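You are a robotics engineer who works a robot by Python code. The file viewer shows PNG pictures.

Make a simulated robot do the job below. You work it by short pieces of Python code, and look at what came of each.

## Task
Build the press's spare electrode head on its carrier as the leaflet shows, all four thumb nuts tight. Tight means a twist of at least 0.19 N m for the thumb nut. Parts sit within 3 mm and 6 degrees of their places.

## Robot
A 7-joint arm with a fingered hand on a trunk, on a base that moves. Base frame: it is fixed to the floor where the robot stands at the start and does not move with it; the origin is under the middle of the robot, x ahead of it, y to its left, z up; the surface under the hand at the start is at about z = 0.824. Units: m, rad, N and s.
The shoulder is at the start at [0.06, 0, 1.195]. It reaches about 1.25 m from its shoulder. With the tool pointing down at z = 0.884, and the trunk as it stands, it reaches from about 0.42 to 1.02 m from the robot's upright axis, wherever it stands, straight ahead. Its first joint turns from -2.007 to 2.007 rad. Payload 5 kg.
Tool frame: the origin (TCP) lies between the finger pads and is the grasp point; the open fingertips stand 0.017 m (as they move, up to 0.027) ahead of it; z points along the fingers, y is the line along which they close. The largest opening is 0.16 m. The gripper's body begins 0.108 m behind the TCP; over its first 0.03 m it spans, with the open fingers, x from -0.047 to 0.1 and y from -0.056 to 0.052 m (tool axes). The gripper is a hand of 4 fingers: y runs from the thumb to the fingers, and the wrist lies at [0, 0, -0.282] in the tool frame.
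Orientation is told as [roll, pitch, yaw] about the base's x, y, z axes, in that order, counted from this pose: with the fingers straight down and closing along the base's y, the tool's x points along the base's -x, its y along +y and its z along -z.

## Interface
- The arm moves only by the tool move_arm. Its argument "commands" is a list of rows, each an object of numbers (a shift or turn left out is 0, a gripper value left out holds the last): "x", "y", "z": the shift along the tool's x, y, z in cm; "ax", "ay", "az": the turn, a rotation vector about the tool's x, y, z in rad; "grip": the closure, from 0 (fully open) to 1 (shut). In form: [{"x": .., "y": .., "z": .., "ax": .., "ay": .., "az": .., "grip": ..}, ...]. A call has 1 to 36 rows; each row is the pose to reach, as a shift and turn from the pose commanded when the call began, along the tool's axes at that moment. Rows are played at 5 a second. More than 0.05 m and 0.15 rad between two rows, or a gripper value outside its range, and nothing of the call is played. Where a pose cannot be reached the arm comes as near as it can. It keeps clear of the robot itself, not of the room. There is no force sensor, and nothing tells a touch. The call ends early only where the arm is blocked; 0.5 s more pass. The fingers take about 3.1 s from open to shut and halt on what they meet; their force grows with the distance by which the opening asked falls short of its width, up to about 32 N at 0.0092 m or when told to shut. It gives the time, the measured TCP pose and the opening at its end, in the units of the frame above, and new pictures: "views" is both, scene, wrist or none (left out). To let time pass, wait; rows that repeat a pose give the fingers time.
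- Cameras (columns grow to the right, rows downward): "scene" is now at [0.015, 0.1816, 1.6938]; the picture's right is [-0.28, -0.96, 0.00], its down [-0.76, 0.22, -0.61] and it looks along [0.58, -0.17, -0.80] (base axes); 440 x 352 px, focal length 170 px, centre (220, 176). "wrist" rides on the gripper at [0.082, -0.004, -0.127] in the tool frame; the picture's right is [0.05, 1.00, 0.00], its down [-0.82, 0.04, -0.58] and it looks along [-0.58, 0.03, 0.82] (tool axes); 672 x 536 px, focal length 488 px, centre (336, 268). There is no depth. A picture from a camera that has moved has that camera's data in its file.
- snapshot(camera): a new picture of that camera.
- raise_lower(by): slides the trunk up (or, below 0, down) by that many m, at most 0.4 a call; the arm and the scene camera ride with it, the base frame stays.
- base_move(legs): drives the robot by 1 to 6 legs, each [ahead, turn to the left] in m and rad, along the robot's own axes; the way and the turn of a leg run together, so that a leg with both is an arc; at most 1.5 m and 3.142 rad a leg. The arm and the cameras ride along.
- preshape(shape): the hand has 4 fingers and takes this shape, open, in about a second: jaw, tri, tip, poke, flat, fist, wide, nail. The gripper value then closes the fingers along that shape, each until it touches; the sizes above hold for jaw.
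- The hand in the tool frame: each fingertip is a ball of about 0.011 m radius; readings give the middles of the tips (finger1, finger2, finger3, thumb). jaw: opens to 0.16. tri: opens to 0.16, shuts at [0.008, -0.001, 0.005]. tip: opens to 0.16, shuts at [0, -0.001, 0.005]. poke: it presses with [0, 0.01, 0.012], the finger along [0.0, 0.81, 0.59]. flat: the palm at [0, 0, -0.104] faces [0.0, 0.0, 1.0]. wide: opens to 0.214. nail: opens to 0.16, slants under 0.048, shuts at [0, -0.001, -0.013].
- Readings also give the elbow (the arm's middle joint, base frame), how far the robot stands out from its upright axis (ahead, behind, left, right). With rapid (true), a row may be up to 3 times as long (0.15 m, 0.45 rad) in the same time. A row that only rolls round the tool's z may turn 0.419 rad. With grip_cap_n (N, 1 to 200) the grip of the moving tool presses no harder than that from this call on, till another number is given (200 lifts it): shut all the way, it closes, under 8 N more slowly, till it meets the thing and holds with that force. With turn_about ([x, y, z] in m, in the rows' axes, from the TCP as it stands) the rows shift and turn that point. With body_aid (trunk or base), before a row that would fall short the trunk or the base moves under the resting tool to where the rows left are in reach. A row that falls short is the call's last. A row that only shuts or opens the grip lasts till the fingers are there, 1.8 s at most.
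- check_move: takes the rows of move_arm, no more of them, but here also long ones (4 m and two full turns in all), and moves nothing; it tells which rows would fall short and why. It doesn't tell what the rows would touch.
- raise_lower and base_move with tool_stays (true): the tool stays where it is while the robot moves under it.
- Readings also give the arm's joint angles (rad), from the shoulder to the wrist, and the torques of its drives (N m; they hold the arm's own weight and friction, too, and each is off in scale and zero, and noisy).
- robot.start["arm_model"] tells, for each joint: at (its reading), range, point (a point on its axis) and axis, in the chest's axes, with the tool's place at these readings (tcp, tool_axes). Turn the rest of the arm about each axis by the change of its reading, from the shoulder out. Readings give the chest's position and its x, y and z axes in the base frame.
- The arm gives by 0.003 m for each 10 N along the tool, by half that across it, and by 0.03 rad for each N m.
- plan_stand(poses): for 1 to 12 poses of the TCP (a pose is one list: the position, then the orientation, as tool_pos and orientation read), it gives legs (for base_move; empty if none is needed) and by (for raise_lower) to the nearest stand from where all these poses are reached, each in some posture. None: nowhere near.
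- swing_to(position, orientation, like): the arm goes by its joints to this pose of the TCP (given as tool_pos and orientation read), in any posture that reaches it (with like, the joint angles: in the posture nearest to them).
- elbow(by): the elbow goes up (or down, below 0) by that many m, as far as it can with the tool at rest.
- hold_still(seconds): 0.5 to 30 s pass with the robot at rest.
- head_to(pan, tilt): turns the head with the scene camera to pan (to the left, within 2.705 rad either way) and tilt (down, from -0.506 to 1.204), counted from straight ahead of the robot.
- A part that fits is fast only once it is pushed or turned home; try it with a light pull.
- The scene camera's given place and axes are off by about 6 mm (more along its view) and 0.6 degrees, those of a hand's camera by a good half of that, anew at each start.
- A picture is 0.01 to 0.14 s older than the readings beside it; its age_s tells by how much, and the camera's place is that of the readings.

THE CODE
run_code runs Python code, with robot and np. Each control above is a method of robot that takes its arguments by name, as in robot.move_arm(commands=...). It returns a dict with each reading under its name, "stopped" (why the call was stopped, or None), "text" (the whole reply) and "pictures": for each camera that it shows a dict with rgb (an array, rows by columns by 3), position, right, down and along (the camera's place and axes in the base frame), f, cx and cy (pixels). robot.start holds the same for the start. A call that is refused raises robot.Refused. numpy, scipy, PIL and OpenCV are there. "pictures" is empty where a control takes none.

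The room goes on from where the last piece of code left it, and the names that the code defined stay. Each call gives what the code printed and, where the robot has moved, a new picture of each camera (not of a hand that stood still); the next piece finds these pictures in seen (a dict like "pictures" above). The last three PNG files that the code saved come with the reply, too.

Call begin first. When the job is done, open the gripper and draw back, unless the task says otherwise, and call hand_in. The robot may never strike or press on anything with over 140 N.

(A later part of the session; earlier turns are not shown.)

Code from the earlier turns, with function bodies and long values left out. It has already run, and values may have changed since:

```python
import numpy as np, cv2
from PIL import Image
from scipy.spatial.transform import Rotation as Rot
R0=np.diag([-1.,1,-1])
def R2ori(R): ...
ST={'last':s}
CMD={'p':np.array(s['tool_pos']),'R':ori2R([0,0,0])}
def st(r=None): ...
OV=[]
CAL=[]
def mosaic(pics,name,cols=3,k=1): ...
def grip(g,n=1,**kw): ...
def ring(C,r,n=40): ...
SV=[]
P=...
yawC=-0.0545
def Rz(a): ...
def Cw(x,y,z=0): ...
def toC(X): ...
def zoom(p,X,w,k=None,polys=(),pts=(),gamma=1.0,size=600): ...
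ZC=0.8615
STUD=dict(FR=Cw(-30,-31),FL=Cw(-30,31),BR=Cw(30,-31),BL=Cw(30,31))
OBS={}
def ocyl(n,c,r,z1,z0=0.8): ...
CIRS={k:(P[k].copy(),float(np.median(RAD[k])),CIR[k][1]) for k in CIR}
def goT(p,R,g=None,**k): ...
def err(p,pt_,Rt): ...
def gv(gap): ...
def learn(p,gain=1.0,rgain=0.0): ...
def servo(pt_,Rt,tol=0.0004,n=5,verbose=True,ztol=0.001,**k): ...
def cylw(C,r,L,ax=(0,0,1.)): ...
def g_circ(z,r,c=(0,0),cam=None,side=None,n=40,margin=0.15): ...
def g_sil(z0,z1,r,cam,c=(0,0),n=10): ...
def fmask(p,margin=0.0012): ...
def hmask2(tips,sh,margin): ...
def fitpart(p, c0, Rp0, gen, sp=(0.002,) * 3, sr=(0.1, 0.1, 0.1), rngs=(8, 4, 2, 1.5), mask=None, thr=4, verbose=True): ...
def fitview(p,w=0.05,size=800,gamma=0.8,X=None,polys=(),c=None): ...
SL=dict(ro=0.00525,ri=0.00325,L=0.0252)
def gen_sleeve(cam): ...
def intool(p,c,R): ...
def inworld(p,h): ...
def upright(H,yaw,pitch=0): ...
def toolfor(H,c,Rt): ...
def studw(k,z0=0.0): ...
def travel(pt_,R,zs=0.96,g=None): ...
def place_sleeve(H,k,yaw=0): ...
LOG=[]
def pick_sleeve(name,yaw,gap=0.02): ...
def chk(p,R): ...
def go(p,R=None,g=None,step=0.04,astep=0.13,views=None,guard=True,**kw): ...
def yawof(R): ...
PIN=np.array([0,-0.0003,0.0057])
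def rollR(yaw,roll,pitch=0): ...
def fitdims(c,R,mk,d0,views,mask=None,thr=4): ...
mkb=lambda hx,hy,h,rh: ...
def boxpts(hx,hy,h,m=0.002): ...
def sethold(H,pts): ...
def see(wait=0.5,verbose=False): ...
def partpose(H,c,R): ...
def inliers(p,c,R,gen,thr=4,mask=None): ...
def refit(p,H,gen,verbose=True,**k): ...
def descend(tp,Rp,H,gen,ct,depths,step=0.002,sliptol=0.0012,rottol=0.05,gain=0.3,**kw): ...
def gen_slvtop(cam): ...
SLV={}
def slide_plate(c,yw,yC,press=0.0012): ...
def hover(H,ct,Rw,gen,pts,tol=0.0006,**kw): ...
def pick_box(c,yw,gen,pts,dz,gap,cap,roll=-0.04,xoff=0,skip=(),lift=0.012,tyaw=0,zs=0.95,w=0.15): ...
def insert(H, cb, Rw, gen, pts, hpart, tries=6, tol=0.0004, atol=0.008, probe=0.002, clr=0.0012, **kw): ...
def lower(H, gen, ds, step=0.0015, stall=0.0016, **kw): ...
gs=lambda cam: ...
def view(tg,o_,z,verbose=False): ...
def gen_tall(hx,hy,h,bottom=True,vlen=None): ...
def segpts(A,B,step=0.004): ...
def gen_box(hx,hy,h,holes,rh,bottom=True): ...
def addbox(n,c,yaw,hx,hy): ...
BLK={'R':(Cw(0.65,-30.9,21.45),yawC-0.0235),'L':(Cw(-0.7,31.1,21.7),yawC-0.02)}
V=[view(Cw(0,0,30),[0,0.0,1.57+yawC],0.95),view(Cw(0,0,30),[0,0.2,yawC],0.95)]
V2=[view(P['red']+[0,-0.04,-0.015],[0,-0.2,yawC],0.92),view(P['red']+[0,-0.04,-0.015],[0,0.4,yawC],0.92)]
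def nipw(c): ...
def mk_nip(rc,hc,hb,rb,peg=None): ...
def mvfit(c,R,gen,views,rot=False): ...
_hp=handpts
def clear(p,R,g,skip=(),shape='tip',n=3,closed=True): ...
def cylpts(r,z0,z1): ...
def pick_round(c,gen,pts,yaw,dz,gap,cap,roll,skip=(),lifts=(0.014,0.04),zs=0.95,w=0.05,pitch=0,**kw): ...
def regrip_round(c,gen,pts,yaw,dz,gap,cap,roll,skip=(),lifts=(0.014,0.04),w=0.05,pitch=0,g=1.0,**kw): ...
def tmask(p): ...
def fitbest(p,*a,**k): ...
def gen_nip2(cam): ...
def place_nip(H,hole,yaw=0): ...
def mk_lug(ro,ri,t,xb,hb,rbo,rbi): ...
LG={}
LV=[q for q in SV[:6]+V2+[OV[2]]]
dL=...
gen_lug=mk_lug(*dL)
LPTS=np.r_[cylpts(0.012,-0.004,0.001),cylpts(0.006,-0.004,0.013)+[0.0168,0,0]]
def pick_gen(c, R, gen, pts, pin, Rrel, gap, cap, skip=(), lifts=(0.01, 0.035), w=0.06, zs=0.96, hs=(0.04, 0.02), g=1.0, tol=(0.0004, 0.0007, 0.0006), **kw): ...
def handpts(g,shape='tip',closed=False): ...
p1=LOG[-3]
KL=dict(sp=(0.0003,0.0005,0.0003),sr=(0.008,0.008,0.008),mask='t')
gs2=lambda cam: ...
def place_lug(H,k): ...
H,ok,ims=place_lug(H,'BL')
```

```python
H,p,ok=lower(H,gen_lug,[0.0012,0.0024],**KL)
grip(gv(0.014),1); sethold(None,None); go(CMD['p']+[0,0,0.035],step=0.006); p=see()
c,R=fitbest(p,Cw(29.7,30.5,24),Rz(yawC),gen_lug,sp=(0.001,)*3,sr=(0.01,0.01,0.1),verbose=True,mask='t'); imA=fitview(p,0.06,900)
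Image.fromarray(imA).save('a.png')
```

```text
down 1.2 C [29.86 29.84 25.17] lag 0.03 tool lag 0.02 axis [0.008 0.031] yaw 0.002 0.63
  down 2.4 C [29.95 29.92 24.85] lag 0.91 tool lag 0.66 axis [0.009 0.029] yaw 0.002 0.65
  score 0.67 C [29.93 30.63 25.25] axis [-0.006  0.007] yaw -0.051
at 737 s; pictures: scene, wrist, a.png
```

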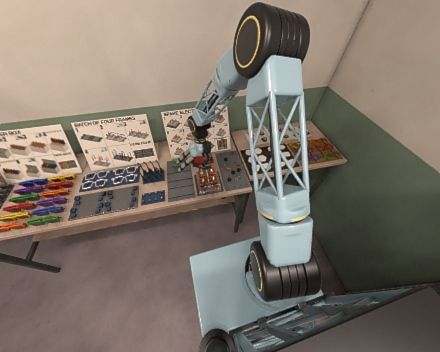

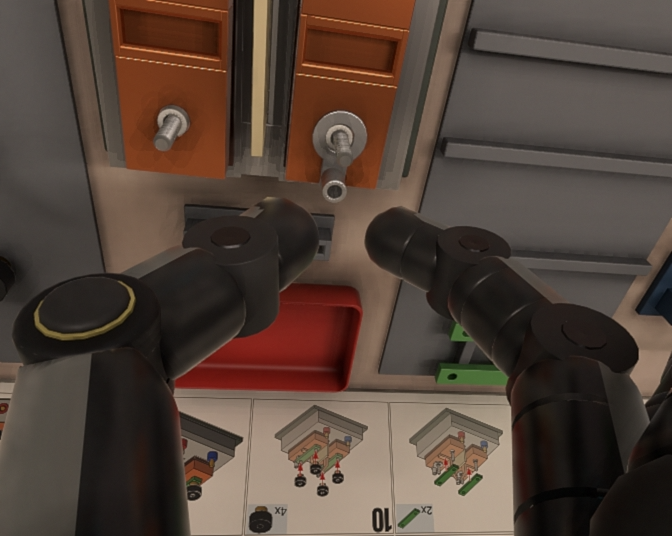

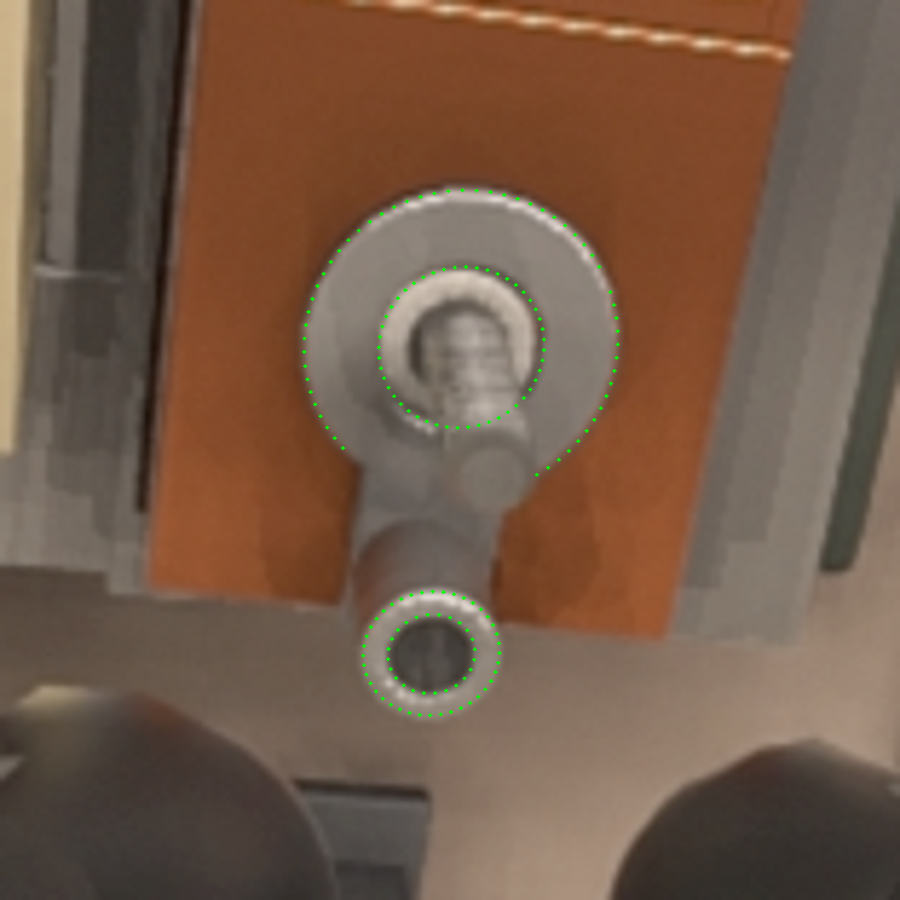

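```python
ocyl('lugL',Cw(29.9,30.6),0.0105,ZC+0.0246); ocyl('lugLb',Cw(46.6,29.8),0.0047,ZC+0.0365)
b=LG['lug1'][0]+LG['lug1'][1]@[dL[3],0,0.0108]
for yw in (1.45,1.52,1.56,1.6):
    R=rollR(yw,-0.07); print(yw,clear(b-R@(PIN+[0,0.0,0]),R,0.015,skip=['lug1b'],n=4))
go(np.r_[CMD['p'][:2],0.96]); print(chk(b+[0,0,0.006],rollR(1.56,-0.07)))
print(robot.plan_stand(poses=[list(map(float,np.r_[Cw(46,-31,42),R2ori(rollR(yawC+2.79,-0.07))]))])['text'])
```

```text
1.45 [(0.2, 'n3', 'thumb'), (0.9, 'table', 'thumb'), (3.1, 'lug1', 'finger'), (4.5, 'n2', 'thumb')]
1.52 [(0.9, 'table', 'thumb'), (1.0, 'n3', 'thumb'), (2.9, 'n2', 'thumb'), (3.7, 'lug1', 'finger')]
1.56 [(0.9, 'table', 'thumb'), (1.5, 'n3', 'thumb'), (2.0, 'n2', 'thumb'), (4.1, 'lug1', 'finger')]
1.6 [(0.9, 'table', 'thumb'), (1.1, 'n2', 'thumb'), (2.1, 'n3', 'thumb'), (4.5, 'lug1', 'finger')]
every row is in reach
fingertips at the last pose, as now bent (base frame): [[0.487, -0.142, 0.869], [0.592, -0.113, 0.841], [0.487, -0.082, 0.87], [0.63, -0.114, 0.841]]
legs: []
by: 0.0
at 738 s; pictures: scene, wrist
```

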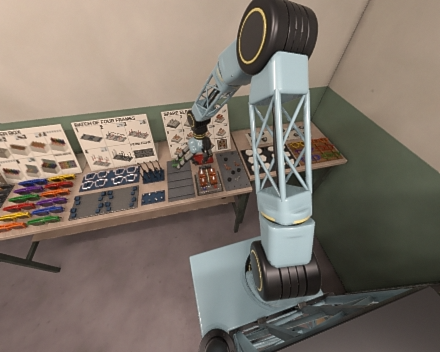

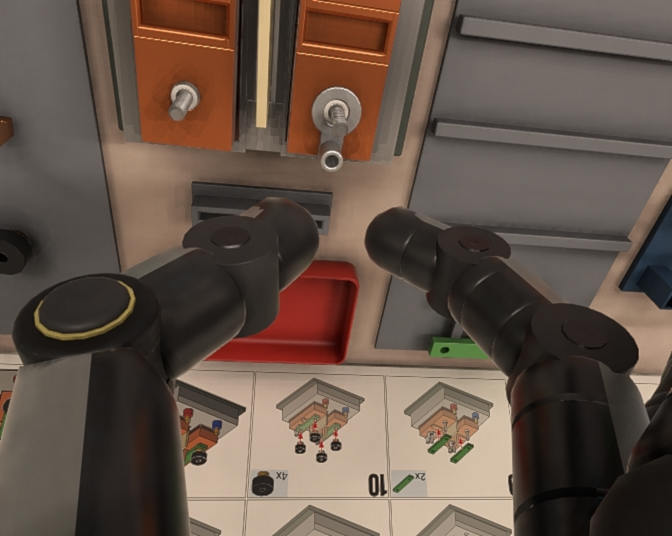

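```python
H,gp,Rg,ims=pick_gen(*LG['lug1'],gen_lug,LPTS,np.array([dL[3],0,0.0108]),rollR(1.56-yawof(LG['lug1'][1]),-0.07),0.015,6,skip=['lug1','lug1b'],hs=(0.04,0.02,0.012),mask='t')
mosaic(ims,'a.png',cols=2)
```

```text
[(0.8, 'table', 'thumb'), (0.9, 'n3', 'thumb'), (1.6, 'n2', 'thumb'), (16.7, 'peg3', 'finger')]
  pre [ 0.27 -0.79 -0.67] 0.73
  pre [-0.03  0.13 -0.34] 0.76
0.005 [[0.0294, 0.0984, 0.0028], [0.0002, 0.0134, 0.0058], [-0.0303, 0.0982, 0.0029], [0.0009, -0.0147, 0.0041]]
  score 0.92 C [ -19.25 -176.54  -33.24] axis [0.014 0.005] yaw -1.211
  score 0.86 C [ -19.05 -177.88  -23.32] axis [0.017 0.016] yaw -1.263
[-15.95007126   4.82615274  17.6318229 ] [-0.00979358  0.05232229 -0.99858223] 0.005
  score 0.9 C [ -18.29 -177.62    0.7 ] axis [0.01 0.01] yaw -1.235
[-16.0103883    4.81695528  17.69447862] [-0.00667095  0.06094924 -0.99811857] 0.005
at 754 s; pictures: scene, wrist, a.png
```

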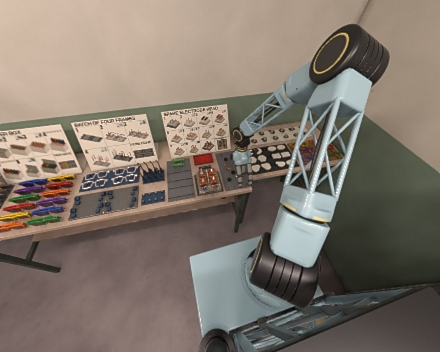

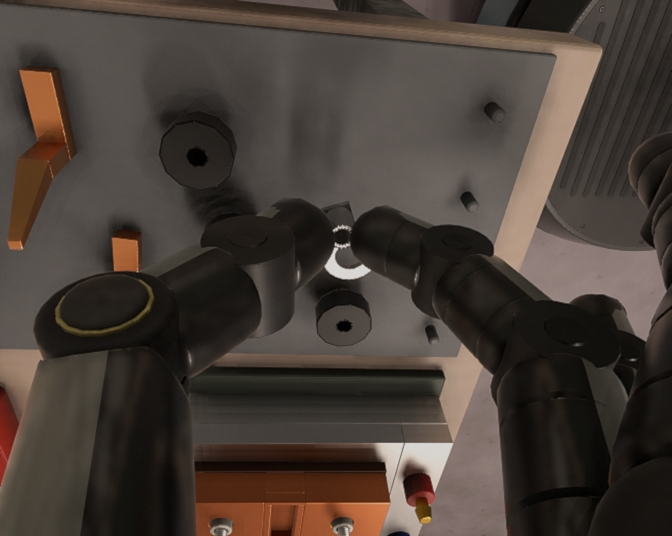

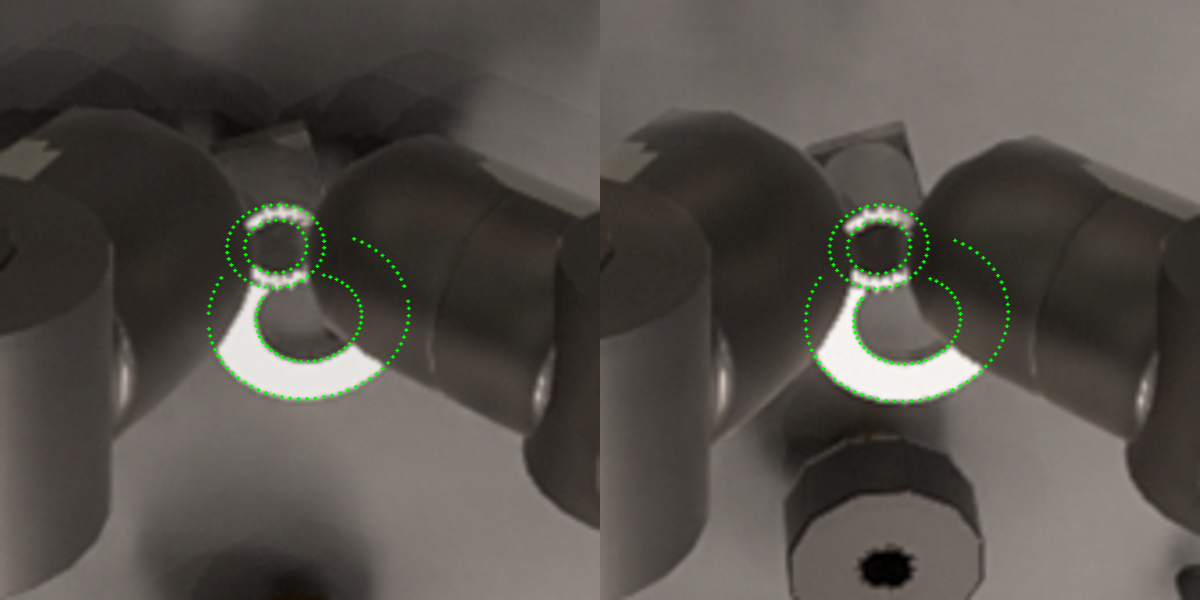

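```python
def tyaw(): return yawof(CMD['R']@R0.T)
def spin(p,yaws,roll=0,z=None):
    for y in yaws: go(p,rollR(y,roll))
go(np.r_[CMD['p'][:2],0.97],step=0.02)
pp=np.r_[Cw(46,-31)[:2],0.97]; spin(pp,[0.3,-1.0,-2.3,-3.45],-0.06); st(); print([l for l in ST['last']['text'].split('\n') if 'allow' in l])
H,ok,ims=place_lug(H,'BR'); mosaic(ims,'a.png',cols=3)
```

```text
t 764.5 pos [0.6797, 0.0443, 0.9711] ori [0.06, -0.002, 2.834] gap 0.0049 q [-0.553, 0.663, -0.597, 1.899, 0.447, 0.745, 1.592] cmd [0.6788 0.045  0.97  ]
["joints allow a turn about the tool's z of: [1.92, -5.934]"]
[(3.3, 'blR', 'thumb'), (6.5, 'bar', 'thumb'), (7.2, 'studBR', 'finger'), (8.8, 'slvBR', 'finger')]
  loc dx [ 1.19 -0.58 -0.29  1.63  0.27 -1.77] sd [0.16 0.08 0.11] [('cF', 23, -0.83), ('cR', 12, 0.51), ('cL', 9, -0.14), ('mRF', 16, -0.54), ('blRF', 6, 0.77), ('blRR', 8, -0.65), ('blRL', 11, 0.25), ('blLF', 5, -0.01), ('blLL', 4, 0.23), ('n1', [0.12, 0.87]), ('tipFR', [-0.26, 0.23])]
  score 0.71 C [ 30.21 -31.34  56.12] axis [-0.015  0.004] yaw 0.003
 servo 0 [-0.7   0.89 -0.3 ] [ 0.9  4.6 -4.2] sd [0.14 0.07 0.1 ]
 servo 1 [ 0.41 -0.54  0.61] [ 1.   5.4 -4.2] sd [0.19 0.08 0.14]
  score 0.8 C [ 30.51 -31.96  51.26] axis [ 0.005 -0.001] yaw -0.005
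 d 7.0 tool err [-0.17 -0.67  0.6 ] slip [-0.02  0.02  0.05] 0.003 part C [ 29.9  -32.07  44.21] axis [ 0.005 -0.   ] yaw -0.008 gap 0.0049 sc 0.78
 d 18.0 tool err [ 0.89 -1.55 -0.09] slip [ 0.1  -0.05  0.16] 0.008 part C [ 31.17 -32.83  32.37] axis [-0.004 -0.001] yaw -0.008 gap 0.0049 sc 0.57
  aim [ 0.4  0.5 -0.3] [ 0.001 -0.003 -0.005] 0.62
  aim [ 0.01 -0.55 -0.5 ] [ 0.002 -0.006  0.003] 0.63
  aim [-0.09 -0.31  0.19] [ 0.002 -0.006  0.004] 0.6
 probe 0 [ 0.55  0.33 -1.24] [ 0.001 -0.01   0.004] slip [ 0.04 -0.21  0.08]
True
at 777 s; pictures: scene, wrist, a.png
```

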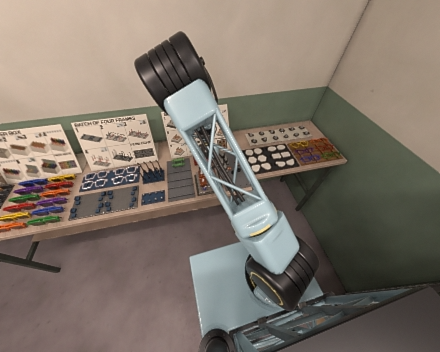

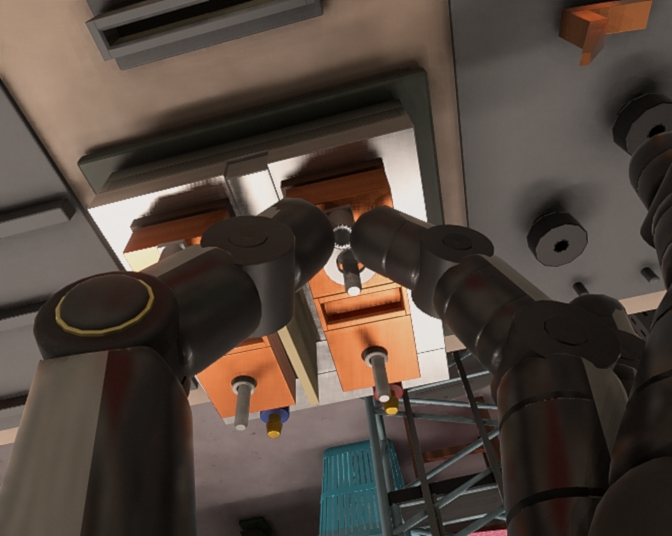

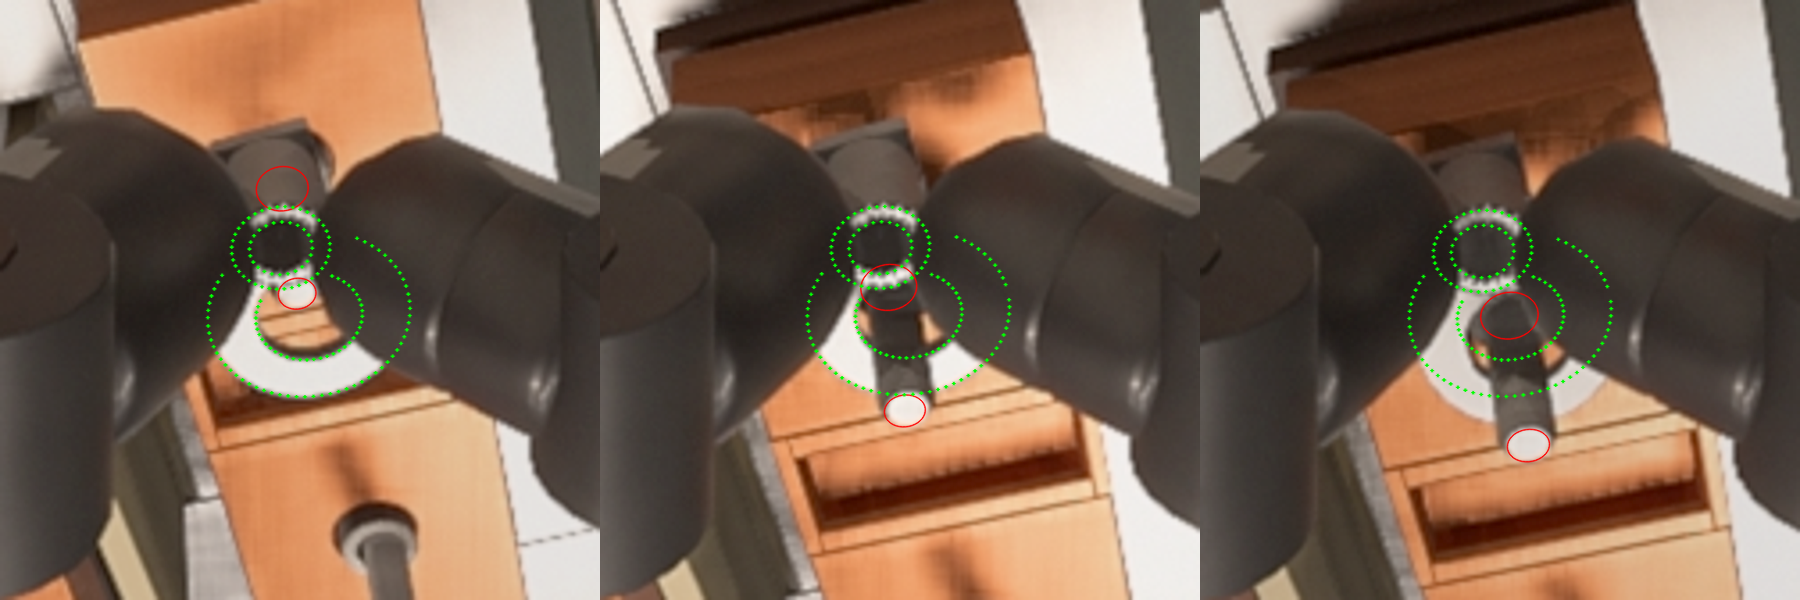

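```python
p=ST['pic']; Hold=H; piv=H[0]+H[1]@[dL[3],0,0.0105]; best=[]
for a in np.arange(-0.3,0.31,0.04):
    Q=Rot.from_rotvec([0,a,0]).as_matrix(); h=(piv+Q@(H[0]-piv),Q@H[1])
    c,R=fitpart(p,*inworld(p,h),gen_lug,sp=(0.0005,)*3,sr=(0.03,)*3,rngs=(2,1.5),mask=p['tm'],verbose=False); best.append((inliers(p,c,R,gen_lug,4,p['tm']),a,c,R))
best.sort(key=lambda b:-b[0])
for b in best[:4]: print(round(b[0],2),round(b[1],2),toC(b[2]).round(2),b[3][:,2].round(3),round(yawof(b[3])-yawC,3))
c,R=best[0][2:]; p['fit']=(c,R,gen_lug); H=intool(p,c,R)
Image.fromarray(fitview(p,0.05,1000,polys=[(ring(Cw(*SLV['BR']),0.00525),(255,0,0))],gamma=0.6)).save('a.png')
```

```text
Traceback (most recent call last):
  File "code73", line 5, in <module>
    c,R=fitpart(p,*inworld(p,h),gen_lug,sp=(0.0005,)*3,sr=(0.03,)*3,rngs=(2,1.5),mask=p['tm'],verbose=False); best.append((inliers(p,c,R,gen_lug,4,p['tm']),a,c,R))
        ~~~~~~~^^^^^^^^^^^^^^^^^^^^^^^^^^^^^^^^^^^^^^^^^^^^^^^^^^^^^^^^^^^^^^^^^^^^^^^^^^^^^^^^^^^^^^^^^^^^^
  File "code23", line 37, in fitpart
    X=np.concatenate([m[1] for m in M]);uv=np.concatenate([m[2] for m in M]);n=np.concatenate([m[3] for m in M]); cs=max(0.3,rng/5)
ValueError: need at least one array to concatenate
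at 777 s; pictures: none, as the robot has not moved
```

```python
def tiltsearch(p,H,gen,piv,angles=np.arange(-0.3,0.31,0.04),mask='t',n=3,axis=(0,1,0)):
    best=[]
    if mask=='t':
        if 'tm' not in p: p['tm']=tmask(p)
        mask=p['tm']
    for a in angles:
        Q=Rot.from_rotvec(np.array(axis)*a).as_matrix(); h=(piv+Q@(H[0]-piv),Q@H[1])
        try: c,R=fitpart(p,*inworld(p,h),gen,sp=(0.0005,)*3,sr=(0.03,)*3,rngs=(2,1.5),mask=mask,verbose=False)
        except ValueError: continue
        best.append((inliers(p,c,R,gen,4,mask),a,c,R))
    best.sort(key=lambda b:-b[0])
    for b in best[:n]: print('  ts',round(b[0],2),round(b[1],2),toC(b[2]).round(2),b[3][:,2].round(3),round(yawof(b[3])-yawC,3))
    c,R=best[0][2:]; p['fit']=(c,R,gen); p['score']=best[0][0]; return intool(p,c,R),c,R
H,c,R=tiltsearch(p,Hold,gen_lug,piv)
Image.fromarray(fitview(p,0.05,1000,polys=[(ring(Cw(*SLV['BR']),0.00525),(255,0,0))],gamma=0.6)).save('a.png')
```

```text
ts 0.59 -0.14 [ 29.39 -31.56  28.48] [ 0.098 -0.005  0.995] 0.015
  ts 0.55 -0.1 [ 29.28 -31.54  28.17] [ 0.094 -0.014  0.995] 0.018
  ts 0.42 -0.06 [ 29.3  -31.55  27.91] [ 0.083 -0.031  0.996] 0.025
at 777 s; pictures: a.png
```

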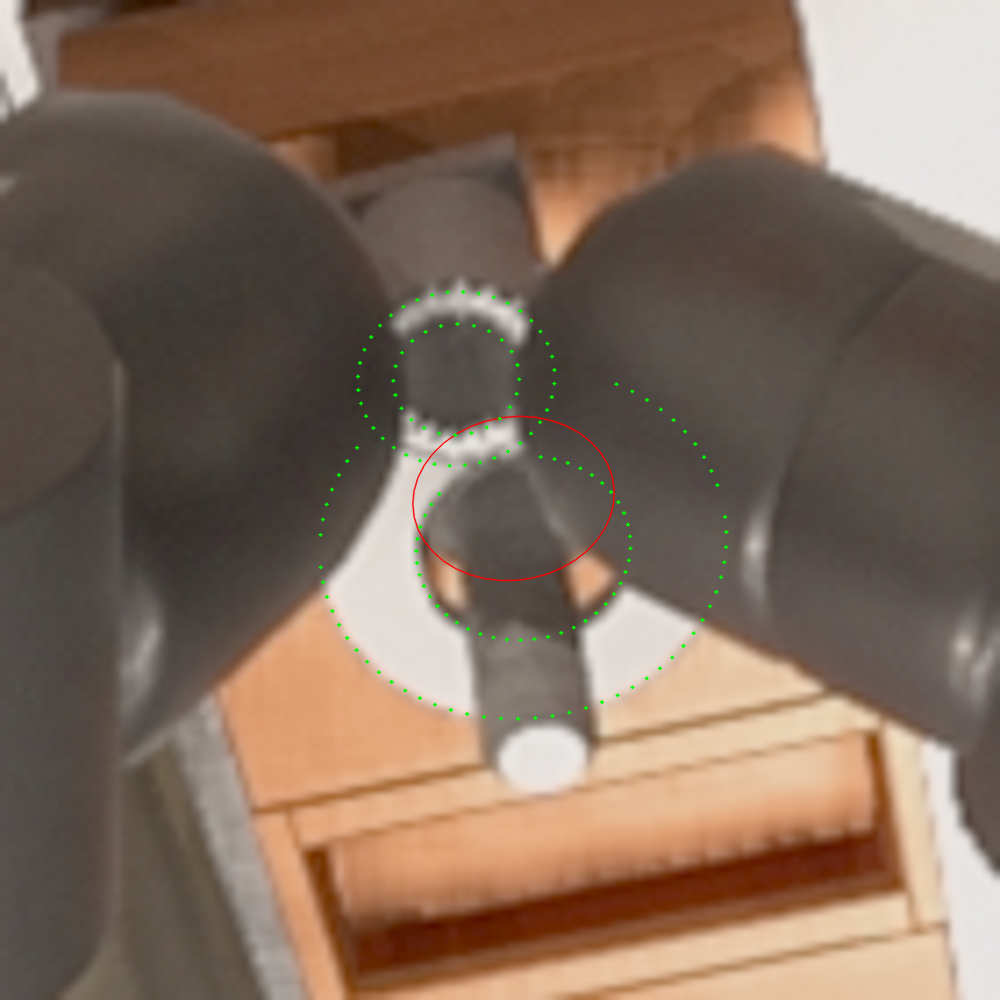

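```python
_refit=refit
def refit(p,H,gen,verbose=True,pivot=None,**k):
    if pivot is None: return _refit(p,H,gen,verbose,**k)
    h0,c0,R0_=_refit(p,H,gen,False,**k); s0=p['score']; f0=p['fit']
    h,c,R=tiltsearch(p,H,gen,H[0]+H[1]@pivot,angles=[-0.2,-0.15,-0.1,-0.05,0.05,0.1,0.15],mask=k.get('mask'),n=0)
    if p['score']<s0+0.03: h,c,R=h0,c0,R0_; p['score']=s0; p['fit']=f0
    if verbose: print('  score',round(p['score'],2),'C',toC(c).round(2),'axis',R[:2,2].round(3),'yaw',round(yawof(R)-yawC,3))
    return h,c,R
KL2=dict(KL,pivot=np.array([dL[3],0,0.0105]))
go(CMD['p']+[0,0,0.006],step=0.002); p=see(); H,c,R=refit(p,H,gen_lug,**KL2); sethold(H,LPTS); ims=[fitview(p,0.05,600)]
cb=Cw(30.5,-31.5,25.2); Rw=Rz(yawC); tp,Rp=partpose(H,cb+[0,0,0.0024+0.005],Rw); print(clear(tp-[0,0,0.0085],Rp,0.012,n=4))
goT(tp,Rp,step=0.002,astep=0.03); p=see(); learn(p,0.6); H,c,R=refit(p,H,gen_lug,**KL2); ims.append(fitview(p,0.05,600,polys=[(ring(Cw(*SLV['BR']),0.00525),(255,0,0))]))
H,p,ok=insert(H,cb,Rw,gen_lug,LPTS,0.0024,tries=1,tol=0.00035,atol=0.03,probe=0.002,clr=0.0015,**KL2); print(ok)
mosaic(ims+[fitview(p,0.05,600,polys=[(ring(Cw(*SLV['BR']),0.00525),(255,0,0))])],'a.png',cols=3)
```

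```text
score 0.45 C [ 28.68 -31.45  31.9 ] axis [-0.022  0.073] yaw 0.013
[(2.8, 'blR', 'finger'), (7.7, 'studBR', 'finger'), (7.8, 'slvBR', 'finger'), (9.0, 'bar', 'thumb')]
  score 0.5 C [ 30.34 -30.93  33.  ] axis [-0.003 -0.003] yaw -0.0
  aim [0.23 0.22 0.21] [ 0.048 -0.004 -0.01 ] 0.54
  aim [ 0.46  0.43 -0.44] [ 0.029 -0.024  0.002] 0.5
  aim [-0.19 -0.32 -0.57] [ 0.014 -0.008 -0.001] 0.5
 probe 0 [-0.1  -0.08 -1.31] [ 0.012 -0.009 -0.003] slip [0.16 0.04 0.12]
True
at 786 s; pictures: scene, wrist, a.png
```

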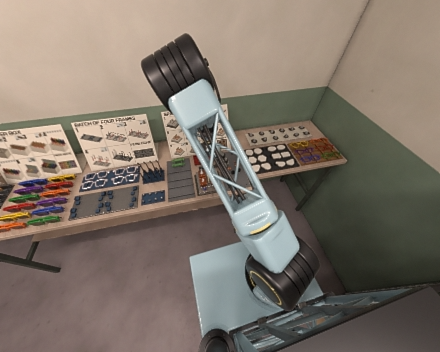

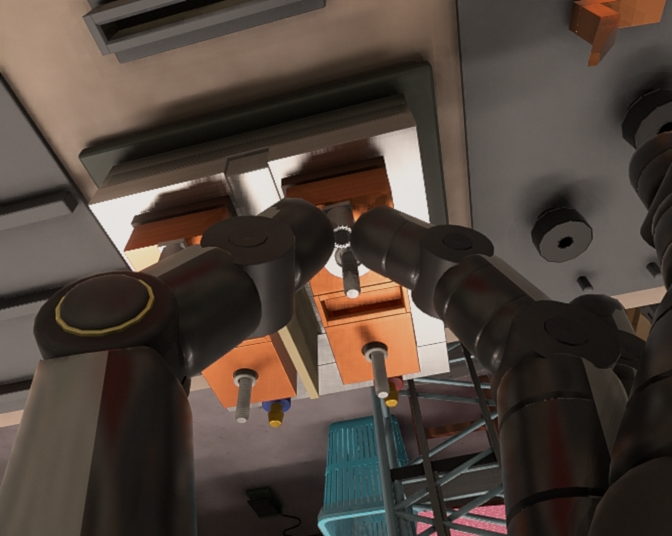

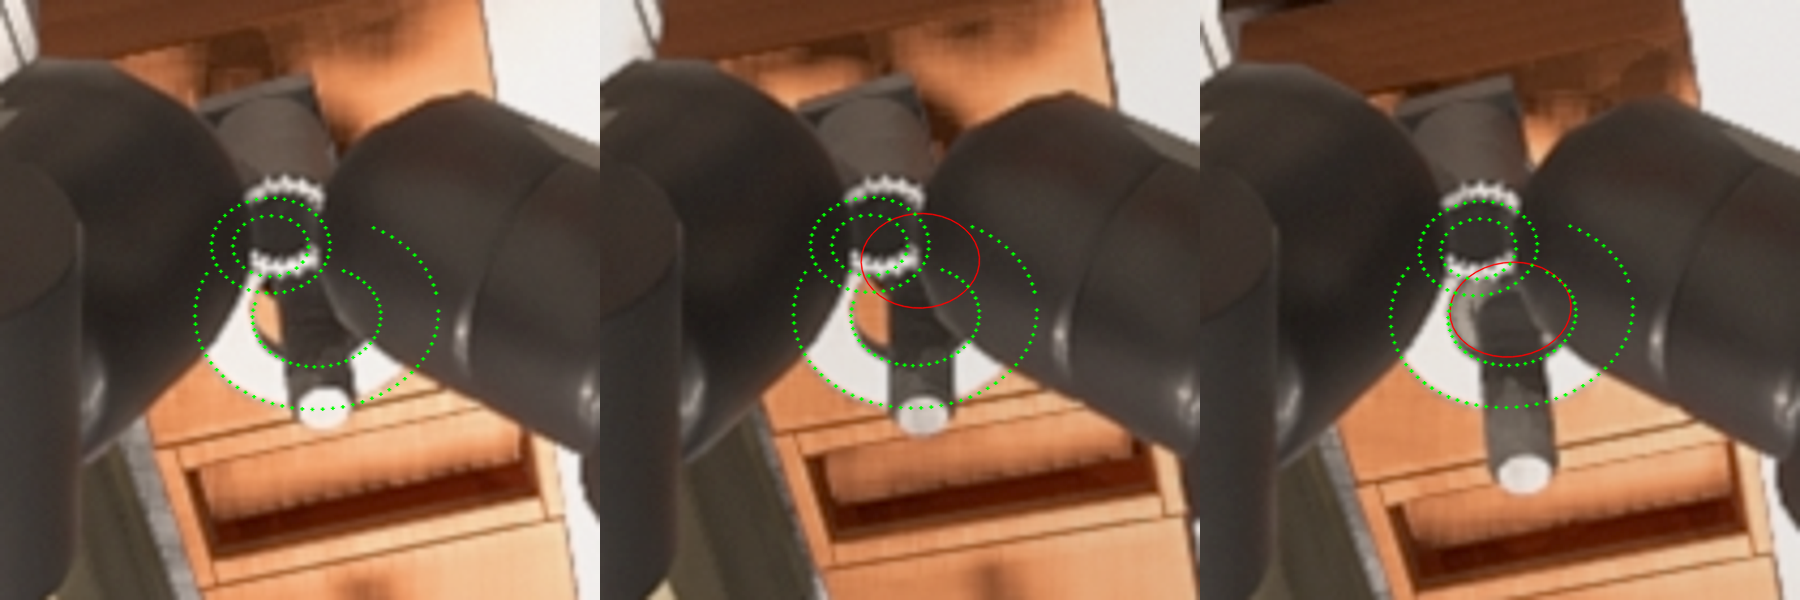

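```python
go(CMD['p']-[0,0,0.0018],step=0.001); p=see(); im0=zoom(p,Cw(35,-31,25),0.05,size=600)[0]
grip(gv(0.014),1); sethold(None,None); go(CMD['p']+[0,0,0.035],step=0.006); go(np.r_[CMD['p'][:2],0.97]); 
pp=np.r_[Cw(30,0)[:2],0.97]; spin(pp,[-2.4,-1.57]); grip(gv(0.11))
V=[view(Cw(35,0,25),[0,0.1,yawC-1.57],0.95),view(Cw(35,0,25),[0,0.5,yawC],0.95),view(Cw(35,0,25),[0,0.1,yawC+1.57],0.95)]
ims=[]
for k,y in(('R',-31.5),('L',30.6)):
    c,R,e=mvfit(Cw(30,y,24.5),Rz(yawC),gen_lug,V,rot=True); c,R,e=mvfit(c,R,gen_lug,V,rot=True); print(k,toC(c).round(2),yawof(R)-yawC,e)
    for q in V: q['fit']=(c,R,gen_lug); ims.append(fitview(q,0.05,600))
mosaic(ims,'a.png',cols=3)
```

```text
R [ 30.25 -31.67  24.56] -0.005024403815551463 0.27666439052484165
L [30.06 30.76 24.63] -0.04438382613273193 0.27100286535655843
at 806 s; pictures: scene, wrist, a.png
```

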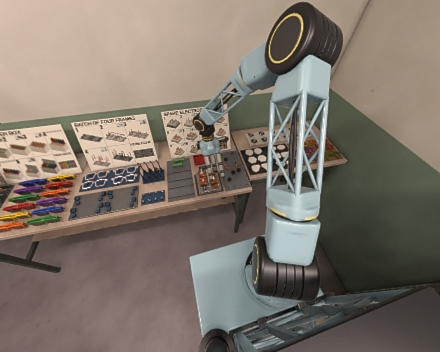

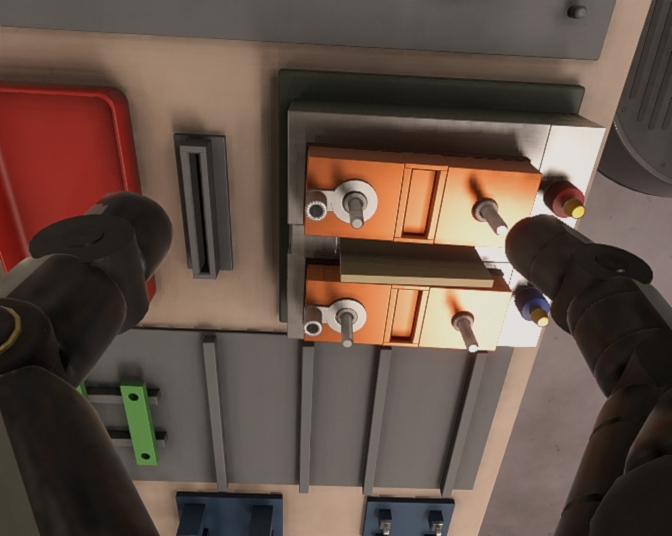

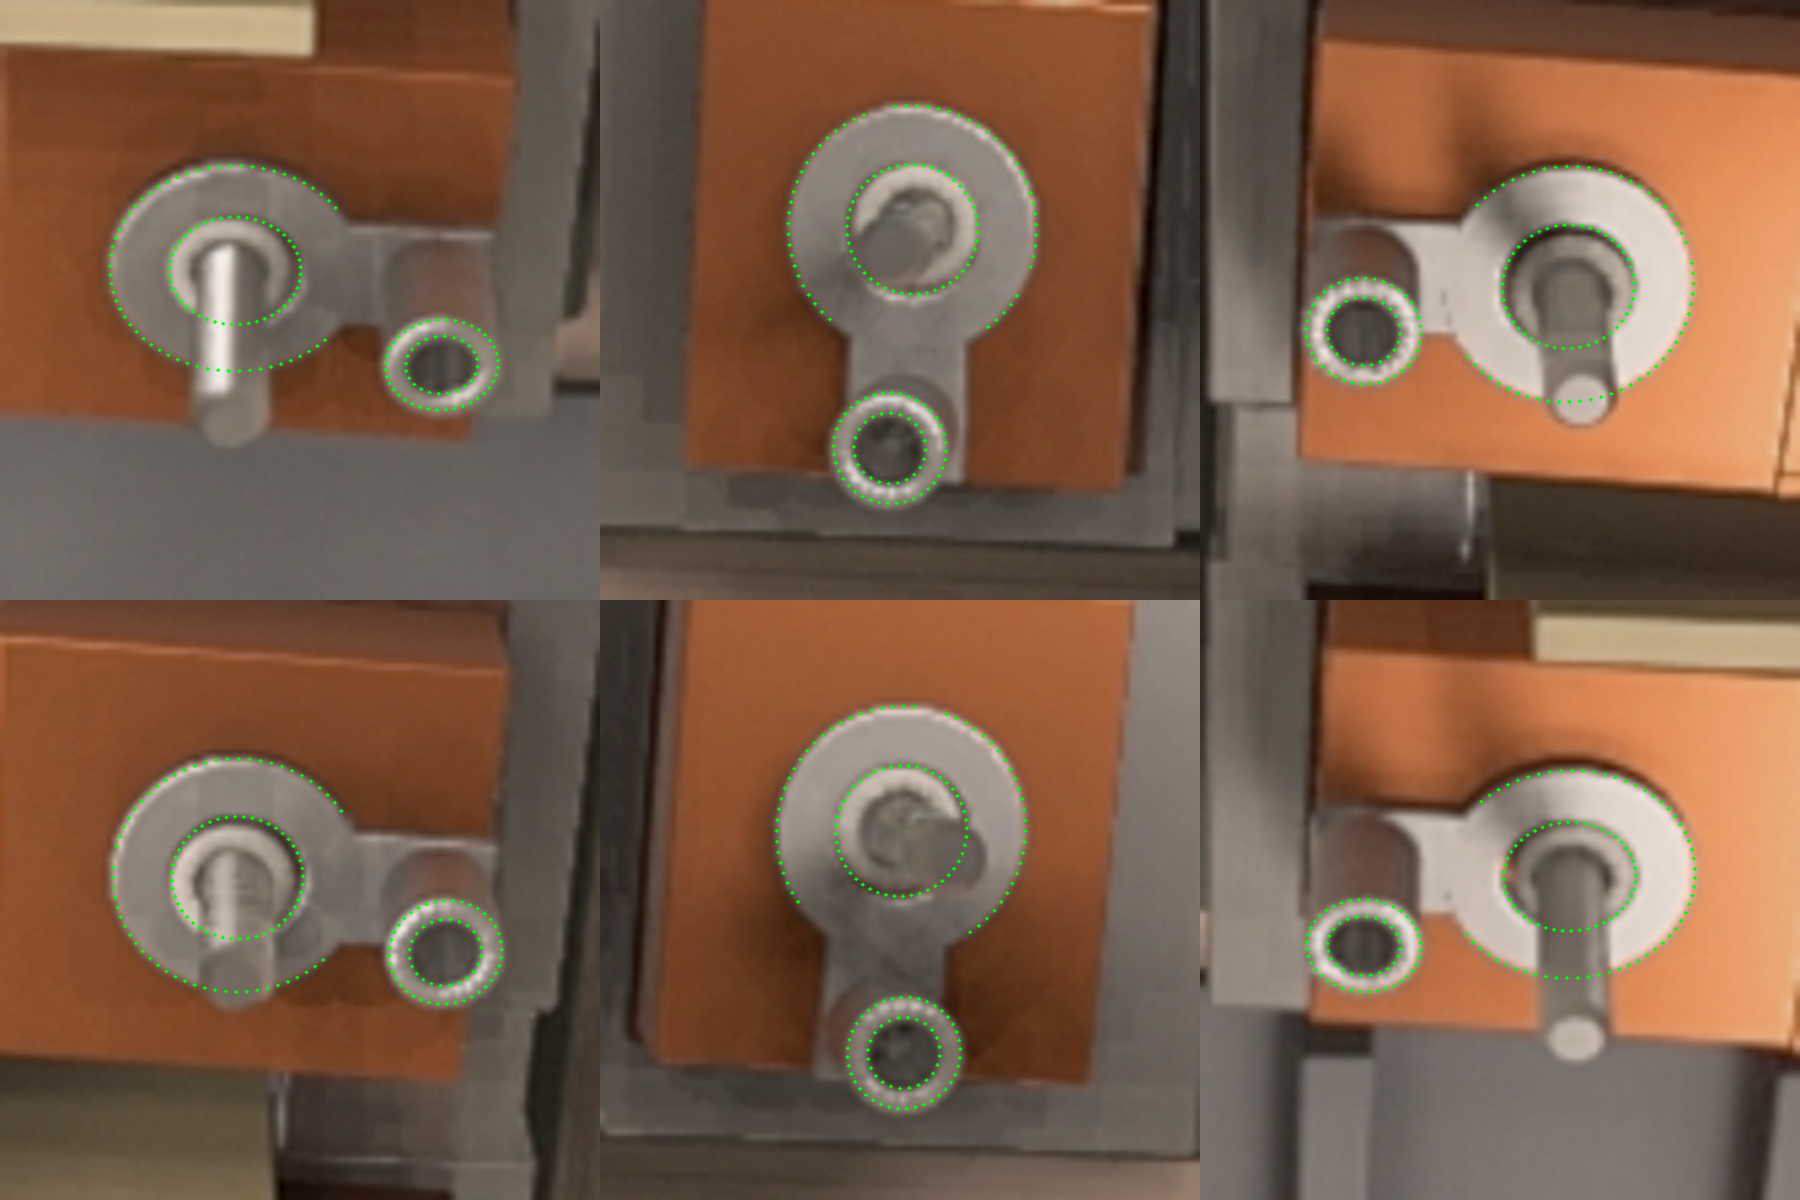

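```python
ocyl('lugR',Cw(30.25,-31.67),0.0105,ZC+0.0246); ocyl('lugRb',Cw(47,-31.75),0.0047,ZC+0.0365)
for k,c_ in(('R',Cw(47.0,-31.75,36.2)),('L',Cw(46.8,30.0,36.3))): pass
def frustum(x0,x1,w,z0,X0,X1,W,z1):
    return np.array([[x0,-w,z0],[x1,-w,z0],[x1,w,z0],[x0,w,z0],[X0,-W,z1],[X1,-W,z1],[X1,W,z1],[X0,W,z1]])
FACES=[(0,3,2,1),(4,5,6,7),(0,1,5,4),(1,2,6,5),(2,3,7,6),(3,0,4,7)]
def planes(Vv):
    N=[];D=[]
    for f in FACES:
        n=np.cross(Vv[f[2]]-Vv[f[0]],Vv[f[3]]-Vv[f[1]]); n/=np.linalg.norm(n); N.append(n); D.append(n@Vv[f[0]])
    return np.array(N),np.array(D)
def rayhit(X,cam,N,D,grow=0.0):
    d=cam-X; d/=np.linalg.norm(d,axis=1,keepdims=True); a=X@N.T-D-grow; b=d@N.T; t=-a/np.where(np.abs(b)<1e-9,1e-9,b)
    t0=np.where(b<0,t,-1).max(1); t1=np.where(b>0,t,1).min(1); return (t1>np.maximum(t0,0)+1e-5)
def gen_poly(Vs,creases=(),skipz=None):
    PL=[planes(v) for v in Vs]
    def gen(cam):
        G={}
        for i,(Vv,(N,D)) in enumerate(zip(Vs,PL)):
            fv=N@cam-D>0; E={}
            for fi,f in enumerate(FACES):
                for a,b in zip(f,f[1:]+f[:1]): E.setdefault((min(a,b),max(a,b)),[]).append(fi)
            for (a,b),(f1,f2) in E.items():
                if not(fv[f1]!=fv[f2] or (fv[f1] and fv[f2] and (i,a,b) in creases)): continue
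                X,T=segpts(Vv[a],Vv[b],0.0015); k=np.ones(len(X),bool)
                if skipz is not None: k&=X[:,2]>skipz
                for j,(N2,D2) in enumerate(PL):
                    if j!=i: k&=~rayhit(X,cam,N2,D2,0.0003)
                G['e%d_%d%d'%(i,a,b)]=(X[k],T[k])
        return G
    return gen
def mk_el(hl,w,hf,tu,hk,xt,ht,st_):
    return gen_poly([frustum(-hl,hl,w,0,-hl,hl,w,hf),frustum(hl-tu,hl,w,hf,hl-tu,hl,w,hk),frustum(hl-tu,hl,w,hk,xt-st_,xt+st_,st_,ht)],creases={(0,4,5),(0,6,7),(0,4,7),(2,4,5),(2,6,7),(2,4,7),(2,5,6)})
dE=np.array([0.0152,0.005,0.0075,0.007,0.0235,0.0273,0.0475,0.0018])
EL={'e1':(Cw(72.5,-147.6,-35.5),Rz(yawC+1.465)),'e2':(np.array([0.7135,-0.1385,0.826]),Rz(1.55))}
EV=SV[:6]+V2+[OV[2],OV[1],CAL[1],CAL[4],CAL[5],SV[8],SV[13]]
for it in range(3):
    for k in EL:
        vs=[q for q in EV if np.linalg.norm(q['position']-EL[k][0])<0.31]
        c,R,e=mvfit(*EL[k],mk_el(*dE),vs,rot=True); EL[k]=(c,R)
        if it==2: print(k,toC(c).round(2),yawof(R)-yawC,e,len(vs))
    dE=np.mean([fitdims(*EL[k],mk_el,dE,[q for q in EV if np.linalg.norm(q['position']-EL[k][0])<0.31]) for k in EL],0); print((dE*1000).round(2))
gen_el=mk_el(*dE); ims=[]
for k in EL:
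    for q in (SV[2],SV[3],SV[5]): q['fit']=EL[k]+(gen_el,); ims.append(fitview(q,0.07,600))
mosaic(ims,'a.png',cols=3)
```

```text
[15.36  4.95  7.53  6.45 23.41 27.45 47.81  1.65]
[15.4   4.93  7.47  6.49 23.34 27.47 47.73  1.65]
e1 [  72.17 -147.48  -35.15] 1.4682643492754808 0.24755016926733686 7
e2 [  90.   -211.8   -35.15] 1.5697214998929672 0.27384014028751513 7
[15.41  4.93  7.36  6.48 23.24 27.49 47.65  1.65]
at 806 s; pictures: a.png
```

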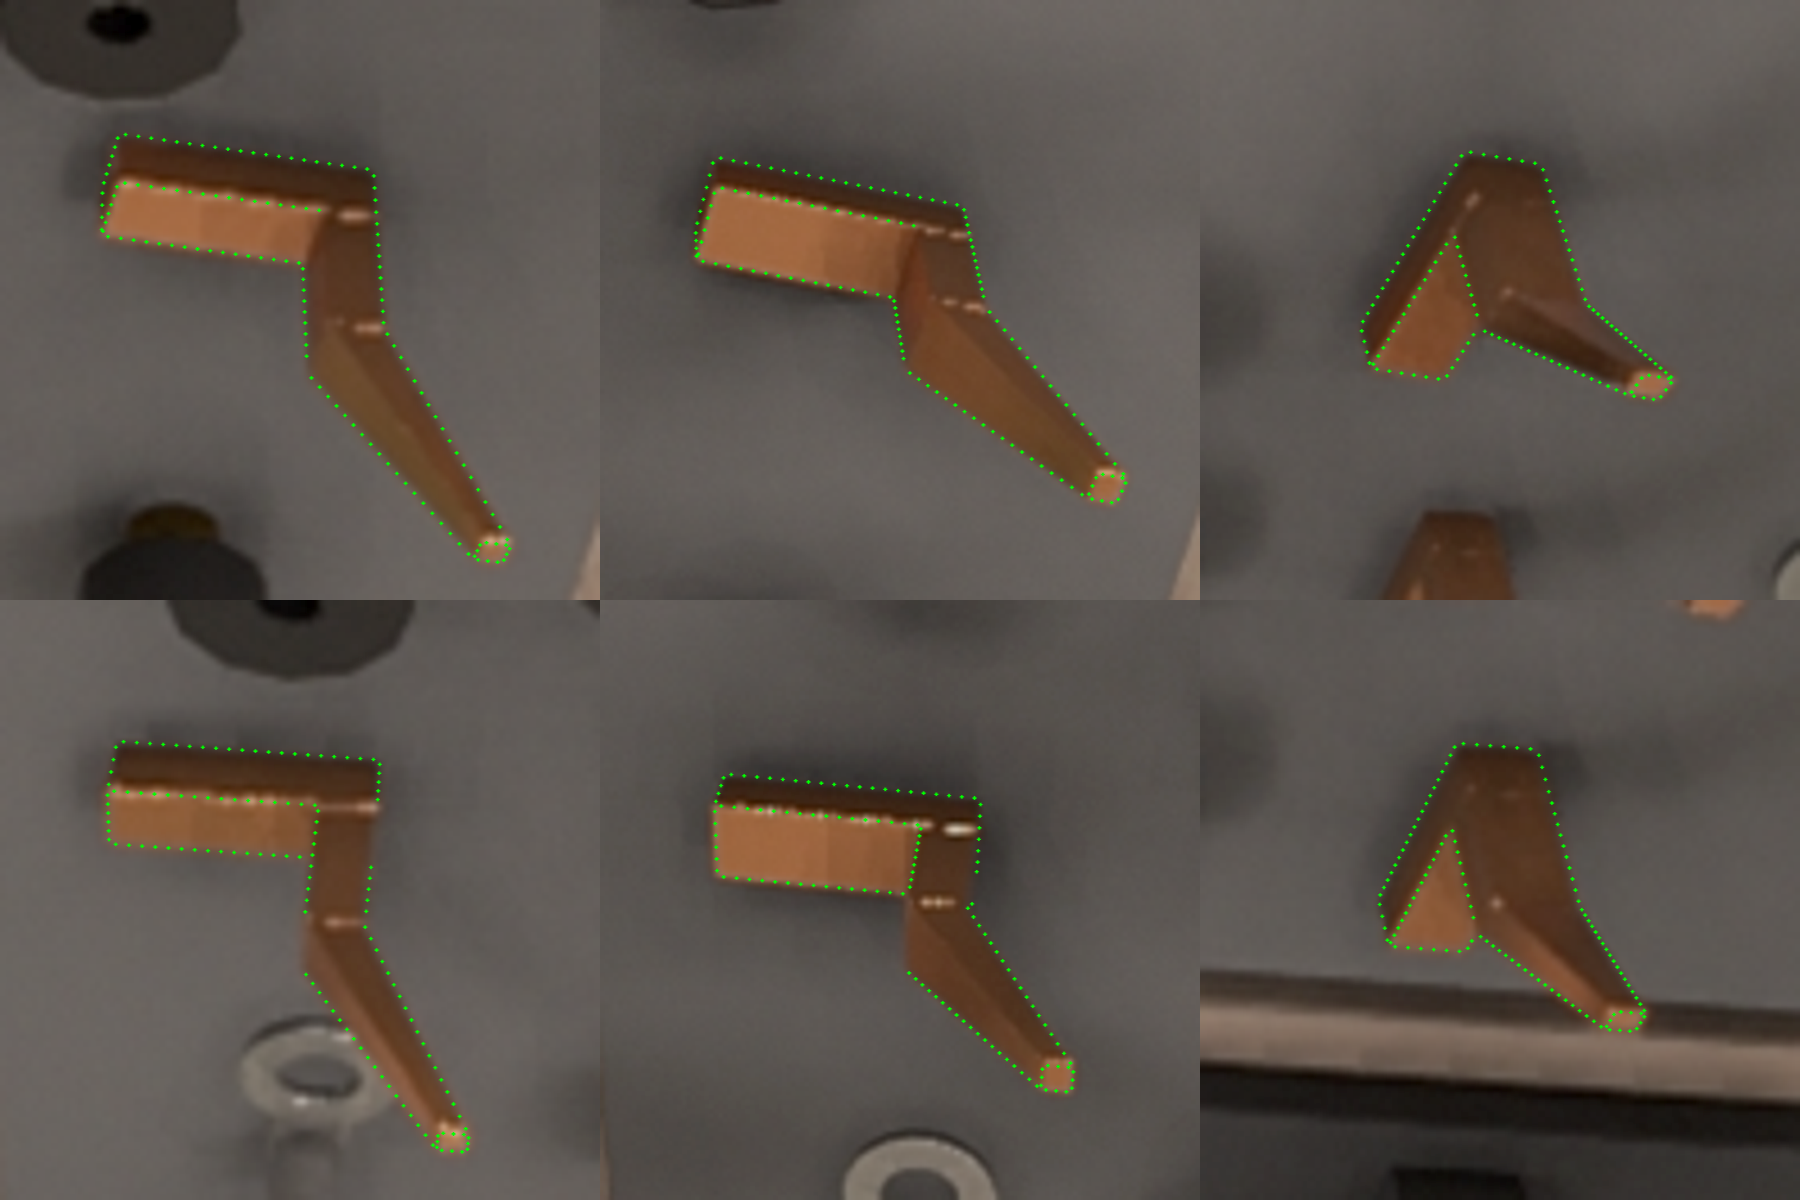

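```python
EPIN=np.array([0.0139,0,0.026]); EPTS=np.r_[frustum(-.018,.018,.007,-.002,-.018,.018,.007,.009),frustum(.007,.018,.007,.02,.024,.031,.004,.05)]
Rrel=rollR(0,-0.07)
for k in EL:
    c,R=EL[k]; Rg=Rz(yawof(R))@Rrel; print(k,clear(c+R@EPIN-Rg@PIN,Rg,0.02,skip=[k,k+'f'],n=4))
for k,s_ in(('R',1),('L',-1)):
    c=BLK[k][0]-[0,0,0.0035]; R=Rz(BLK[k][1]+s_*np.pi/2); Rg=R@Rrel; print(k,clear(c+R@EPIN-Rg@PIN,Rg,0.015,n=4))
def pocket(k,hx,hy,z): 
    c,y=BLK[k]; return np.array([c+Rz(y)@[sx*hx,sy*hy,z] for sx,sy in[(1,1),(1,-1),(-1,-1),(-1,1),(1,1)]])
for q in V:
    for k in 'RL': fitbest(q,BLK[k][0],Rz(BLK[k][1]),gen_box(0.0519,0.01895,0.0157,[],0),verbose=True,sp=(0.001,)*3,sr=(0.002,0.002,0.03),mask=q['mask'])
mosaic([zoom(q,BLK[k][0],0.045,polys=[pocket(k,0.0063,0.0168,0),(pocket(k,0.0055,0.016,-0.004),(0,200,255))],size=600)[0] for k in 'RL' for q in V],'a.png',cols=3)
```

```text
e1 [(6.5, 'n1', 'f1c'), (13.9, 'table', 'thumb'), (17.5, 'carrier', 'f3c'), (19.2, 'cbase', 'f3c')]
e2 [(8.7, 'n3', 'finger'), (11.0, 'n2', 'f3c'), (13.9, 'table', 'thumb'), (21.2, 'n1', 'f3c')]
R [(-1.1, 'studBR', 'thumb'), (2.9, 'studFR', 'finger'), (3.7, 'bar', 'thumb'), (7.5, 'lugR', 'thumb')]
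L [(-1.2, 'studFL', 'thumb'), (2.8, 'studBL', 'finger'), (3.9, 'bar', 'thumb'), (8.9, 'slvFL', 'thumb')]
  score 0.48 C [  0.13 -30.92  21.56] axis [ 0.001 -0.   ] yaw -0.025
  score 0.66 C [-0.72 30.99 21.39] axis [ 0.    -0.001] yaw -0.022
  score 0.7 C [  0.49 -30.64  21.83] axis [-0.001  0.   ] yaw -0.024
  score 0.66 C [-1.06 30.75 23.15] axis [ 0. -0.] yaw -0.021
  score 0.65 C [  0.41 -30.46  21.01] axis [0.001 0.003] yaw -0.027
  score 0.56 C [-0.73 31.47 21.35] axis [0.001 0.002] yaw -0.022
at 806 s; pictures: a.png
```

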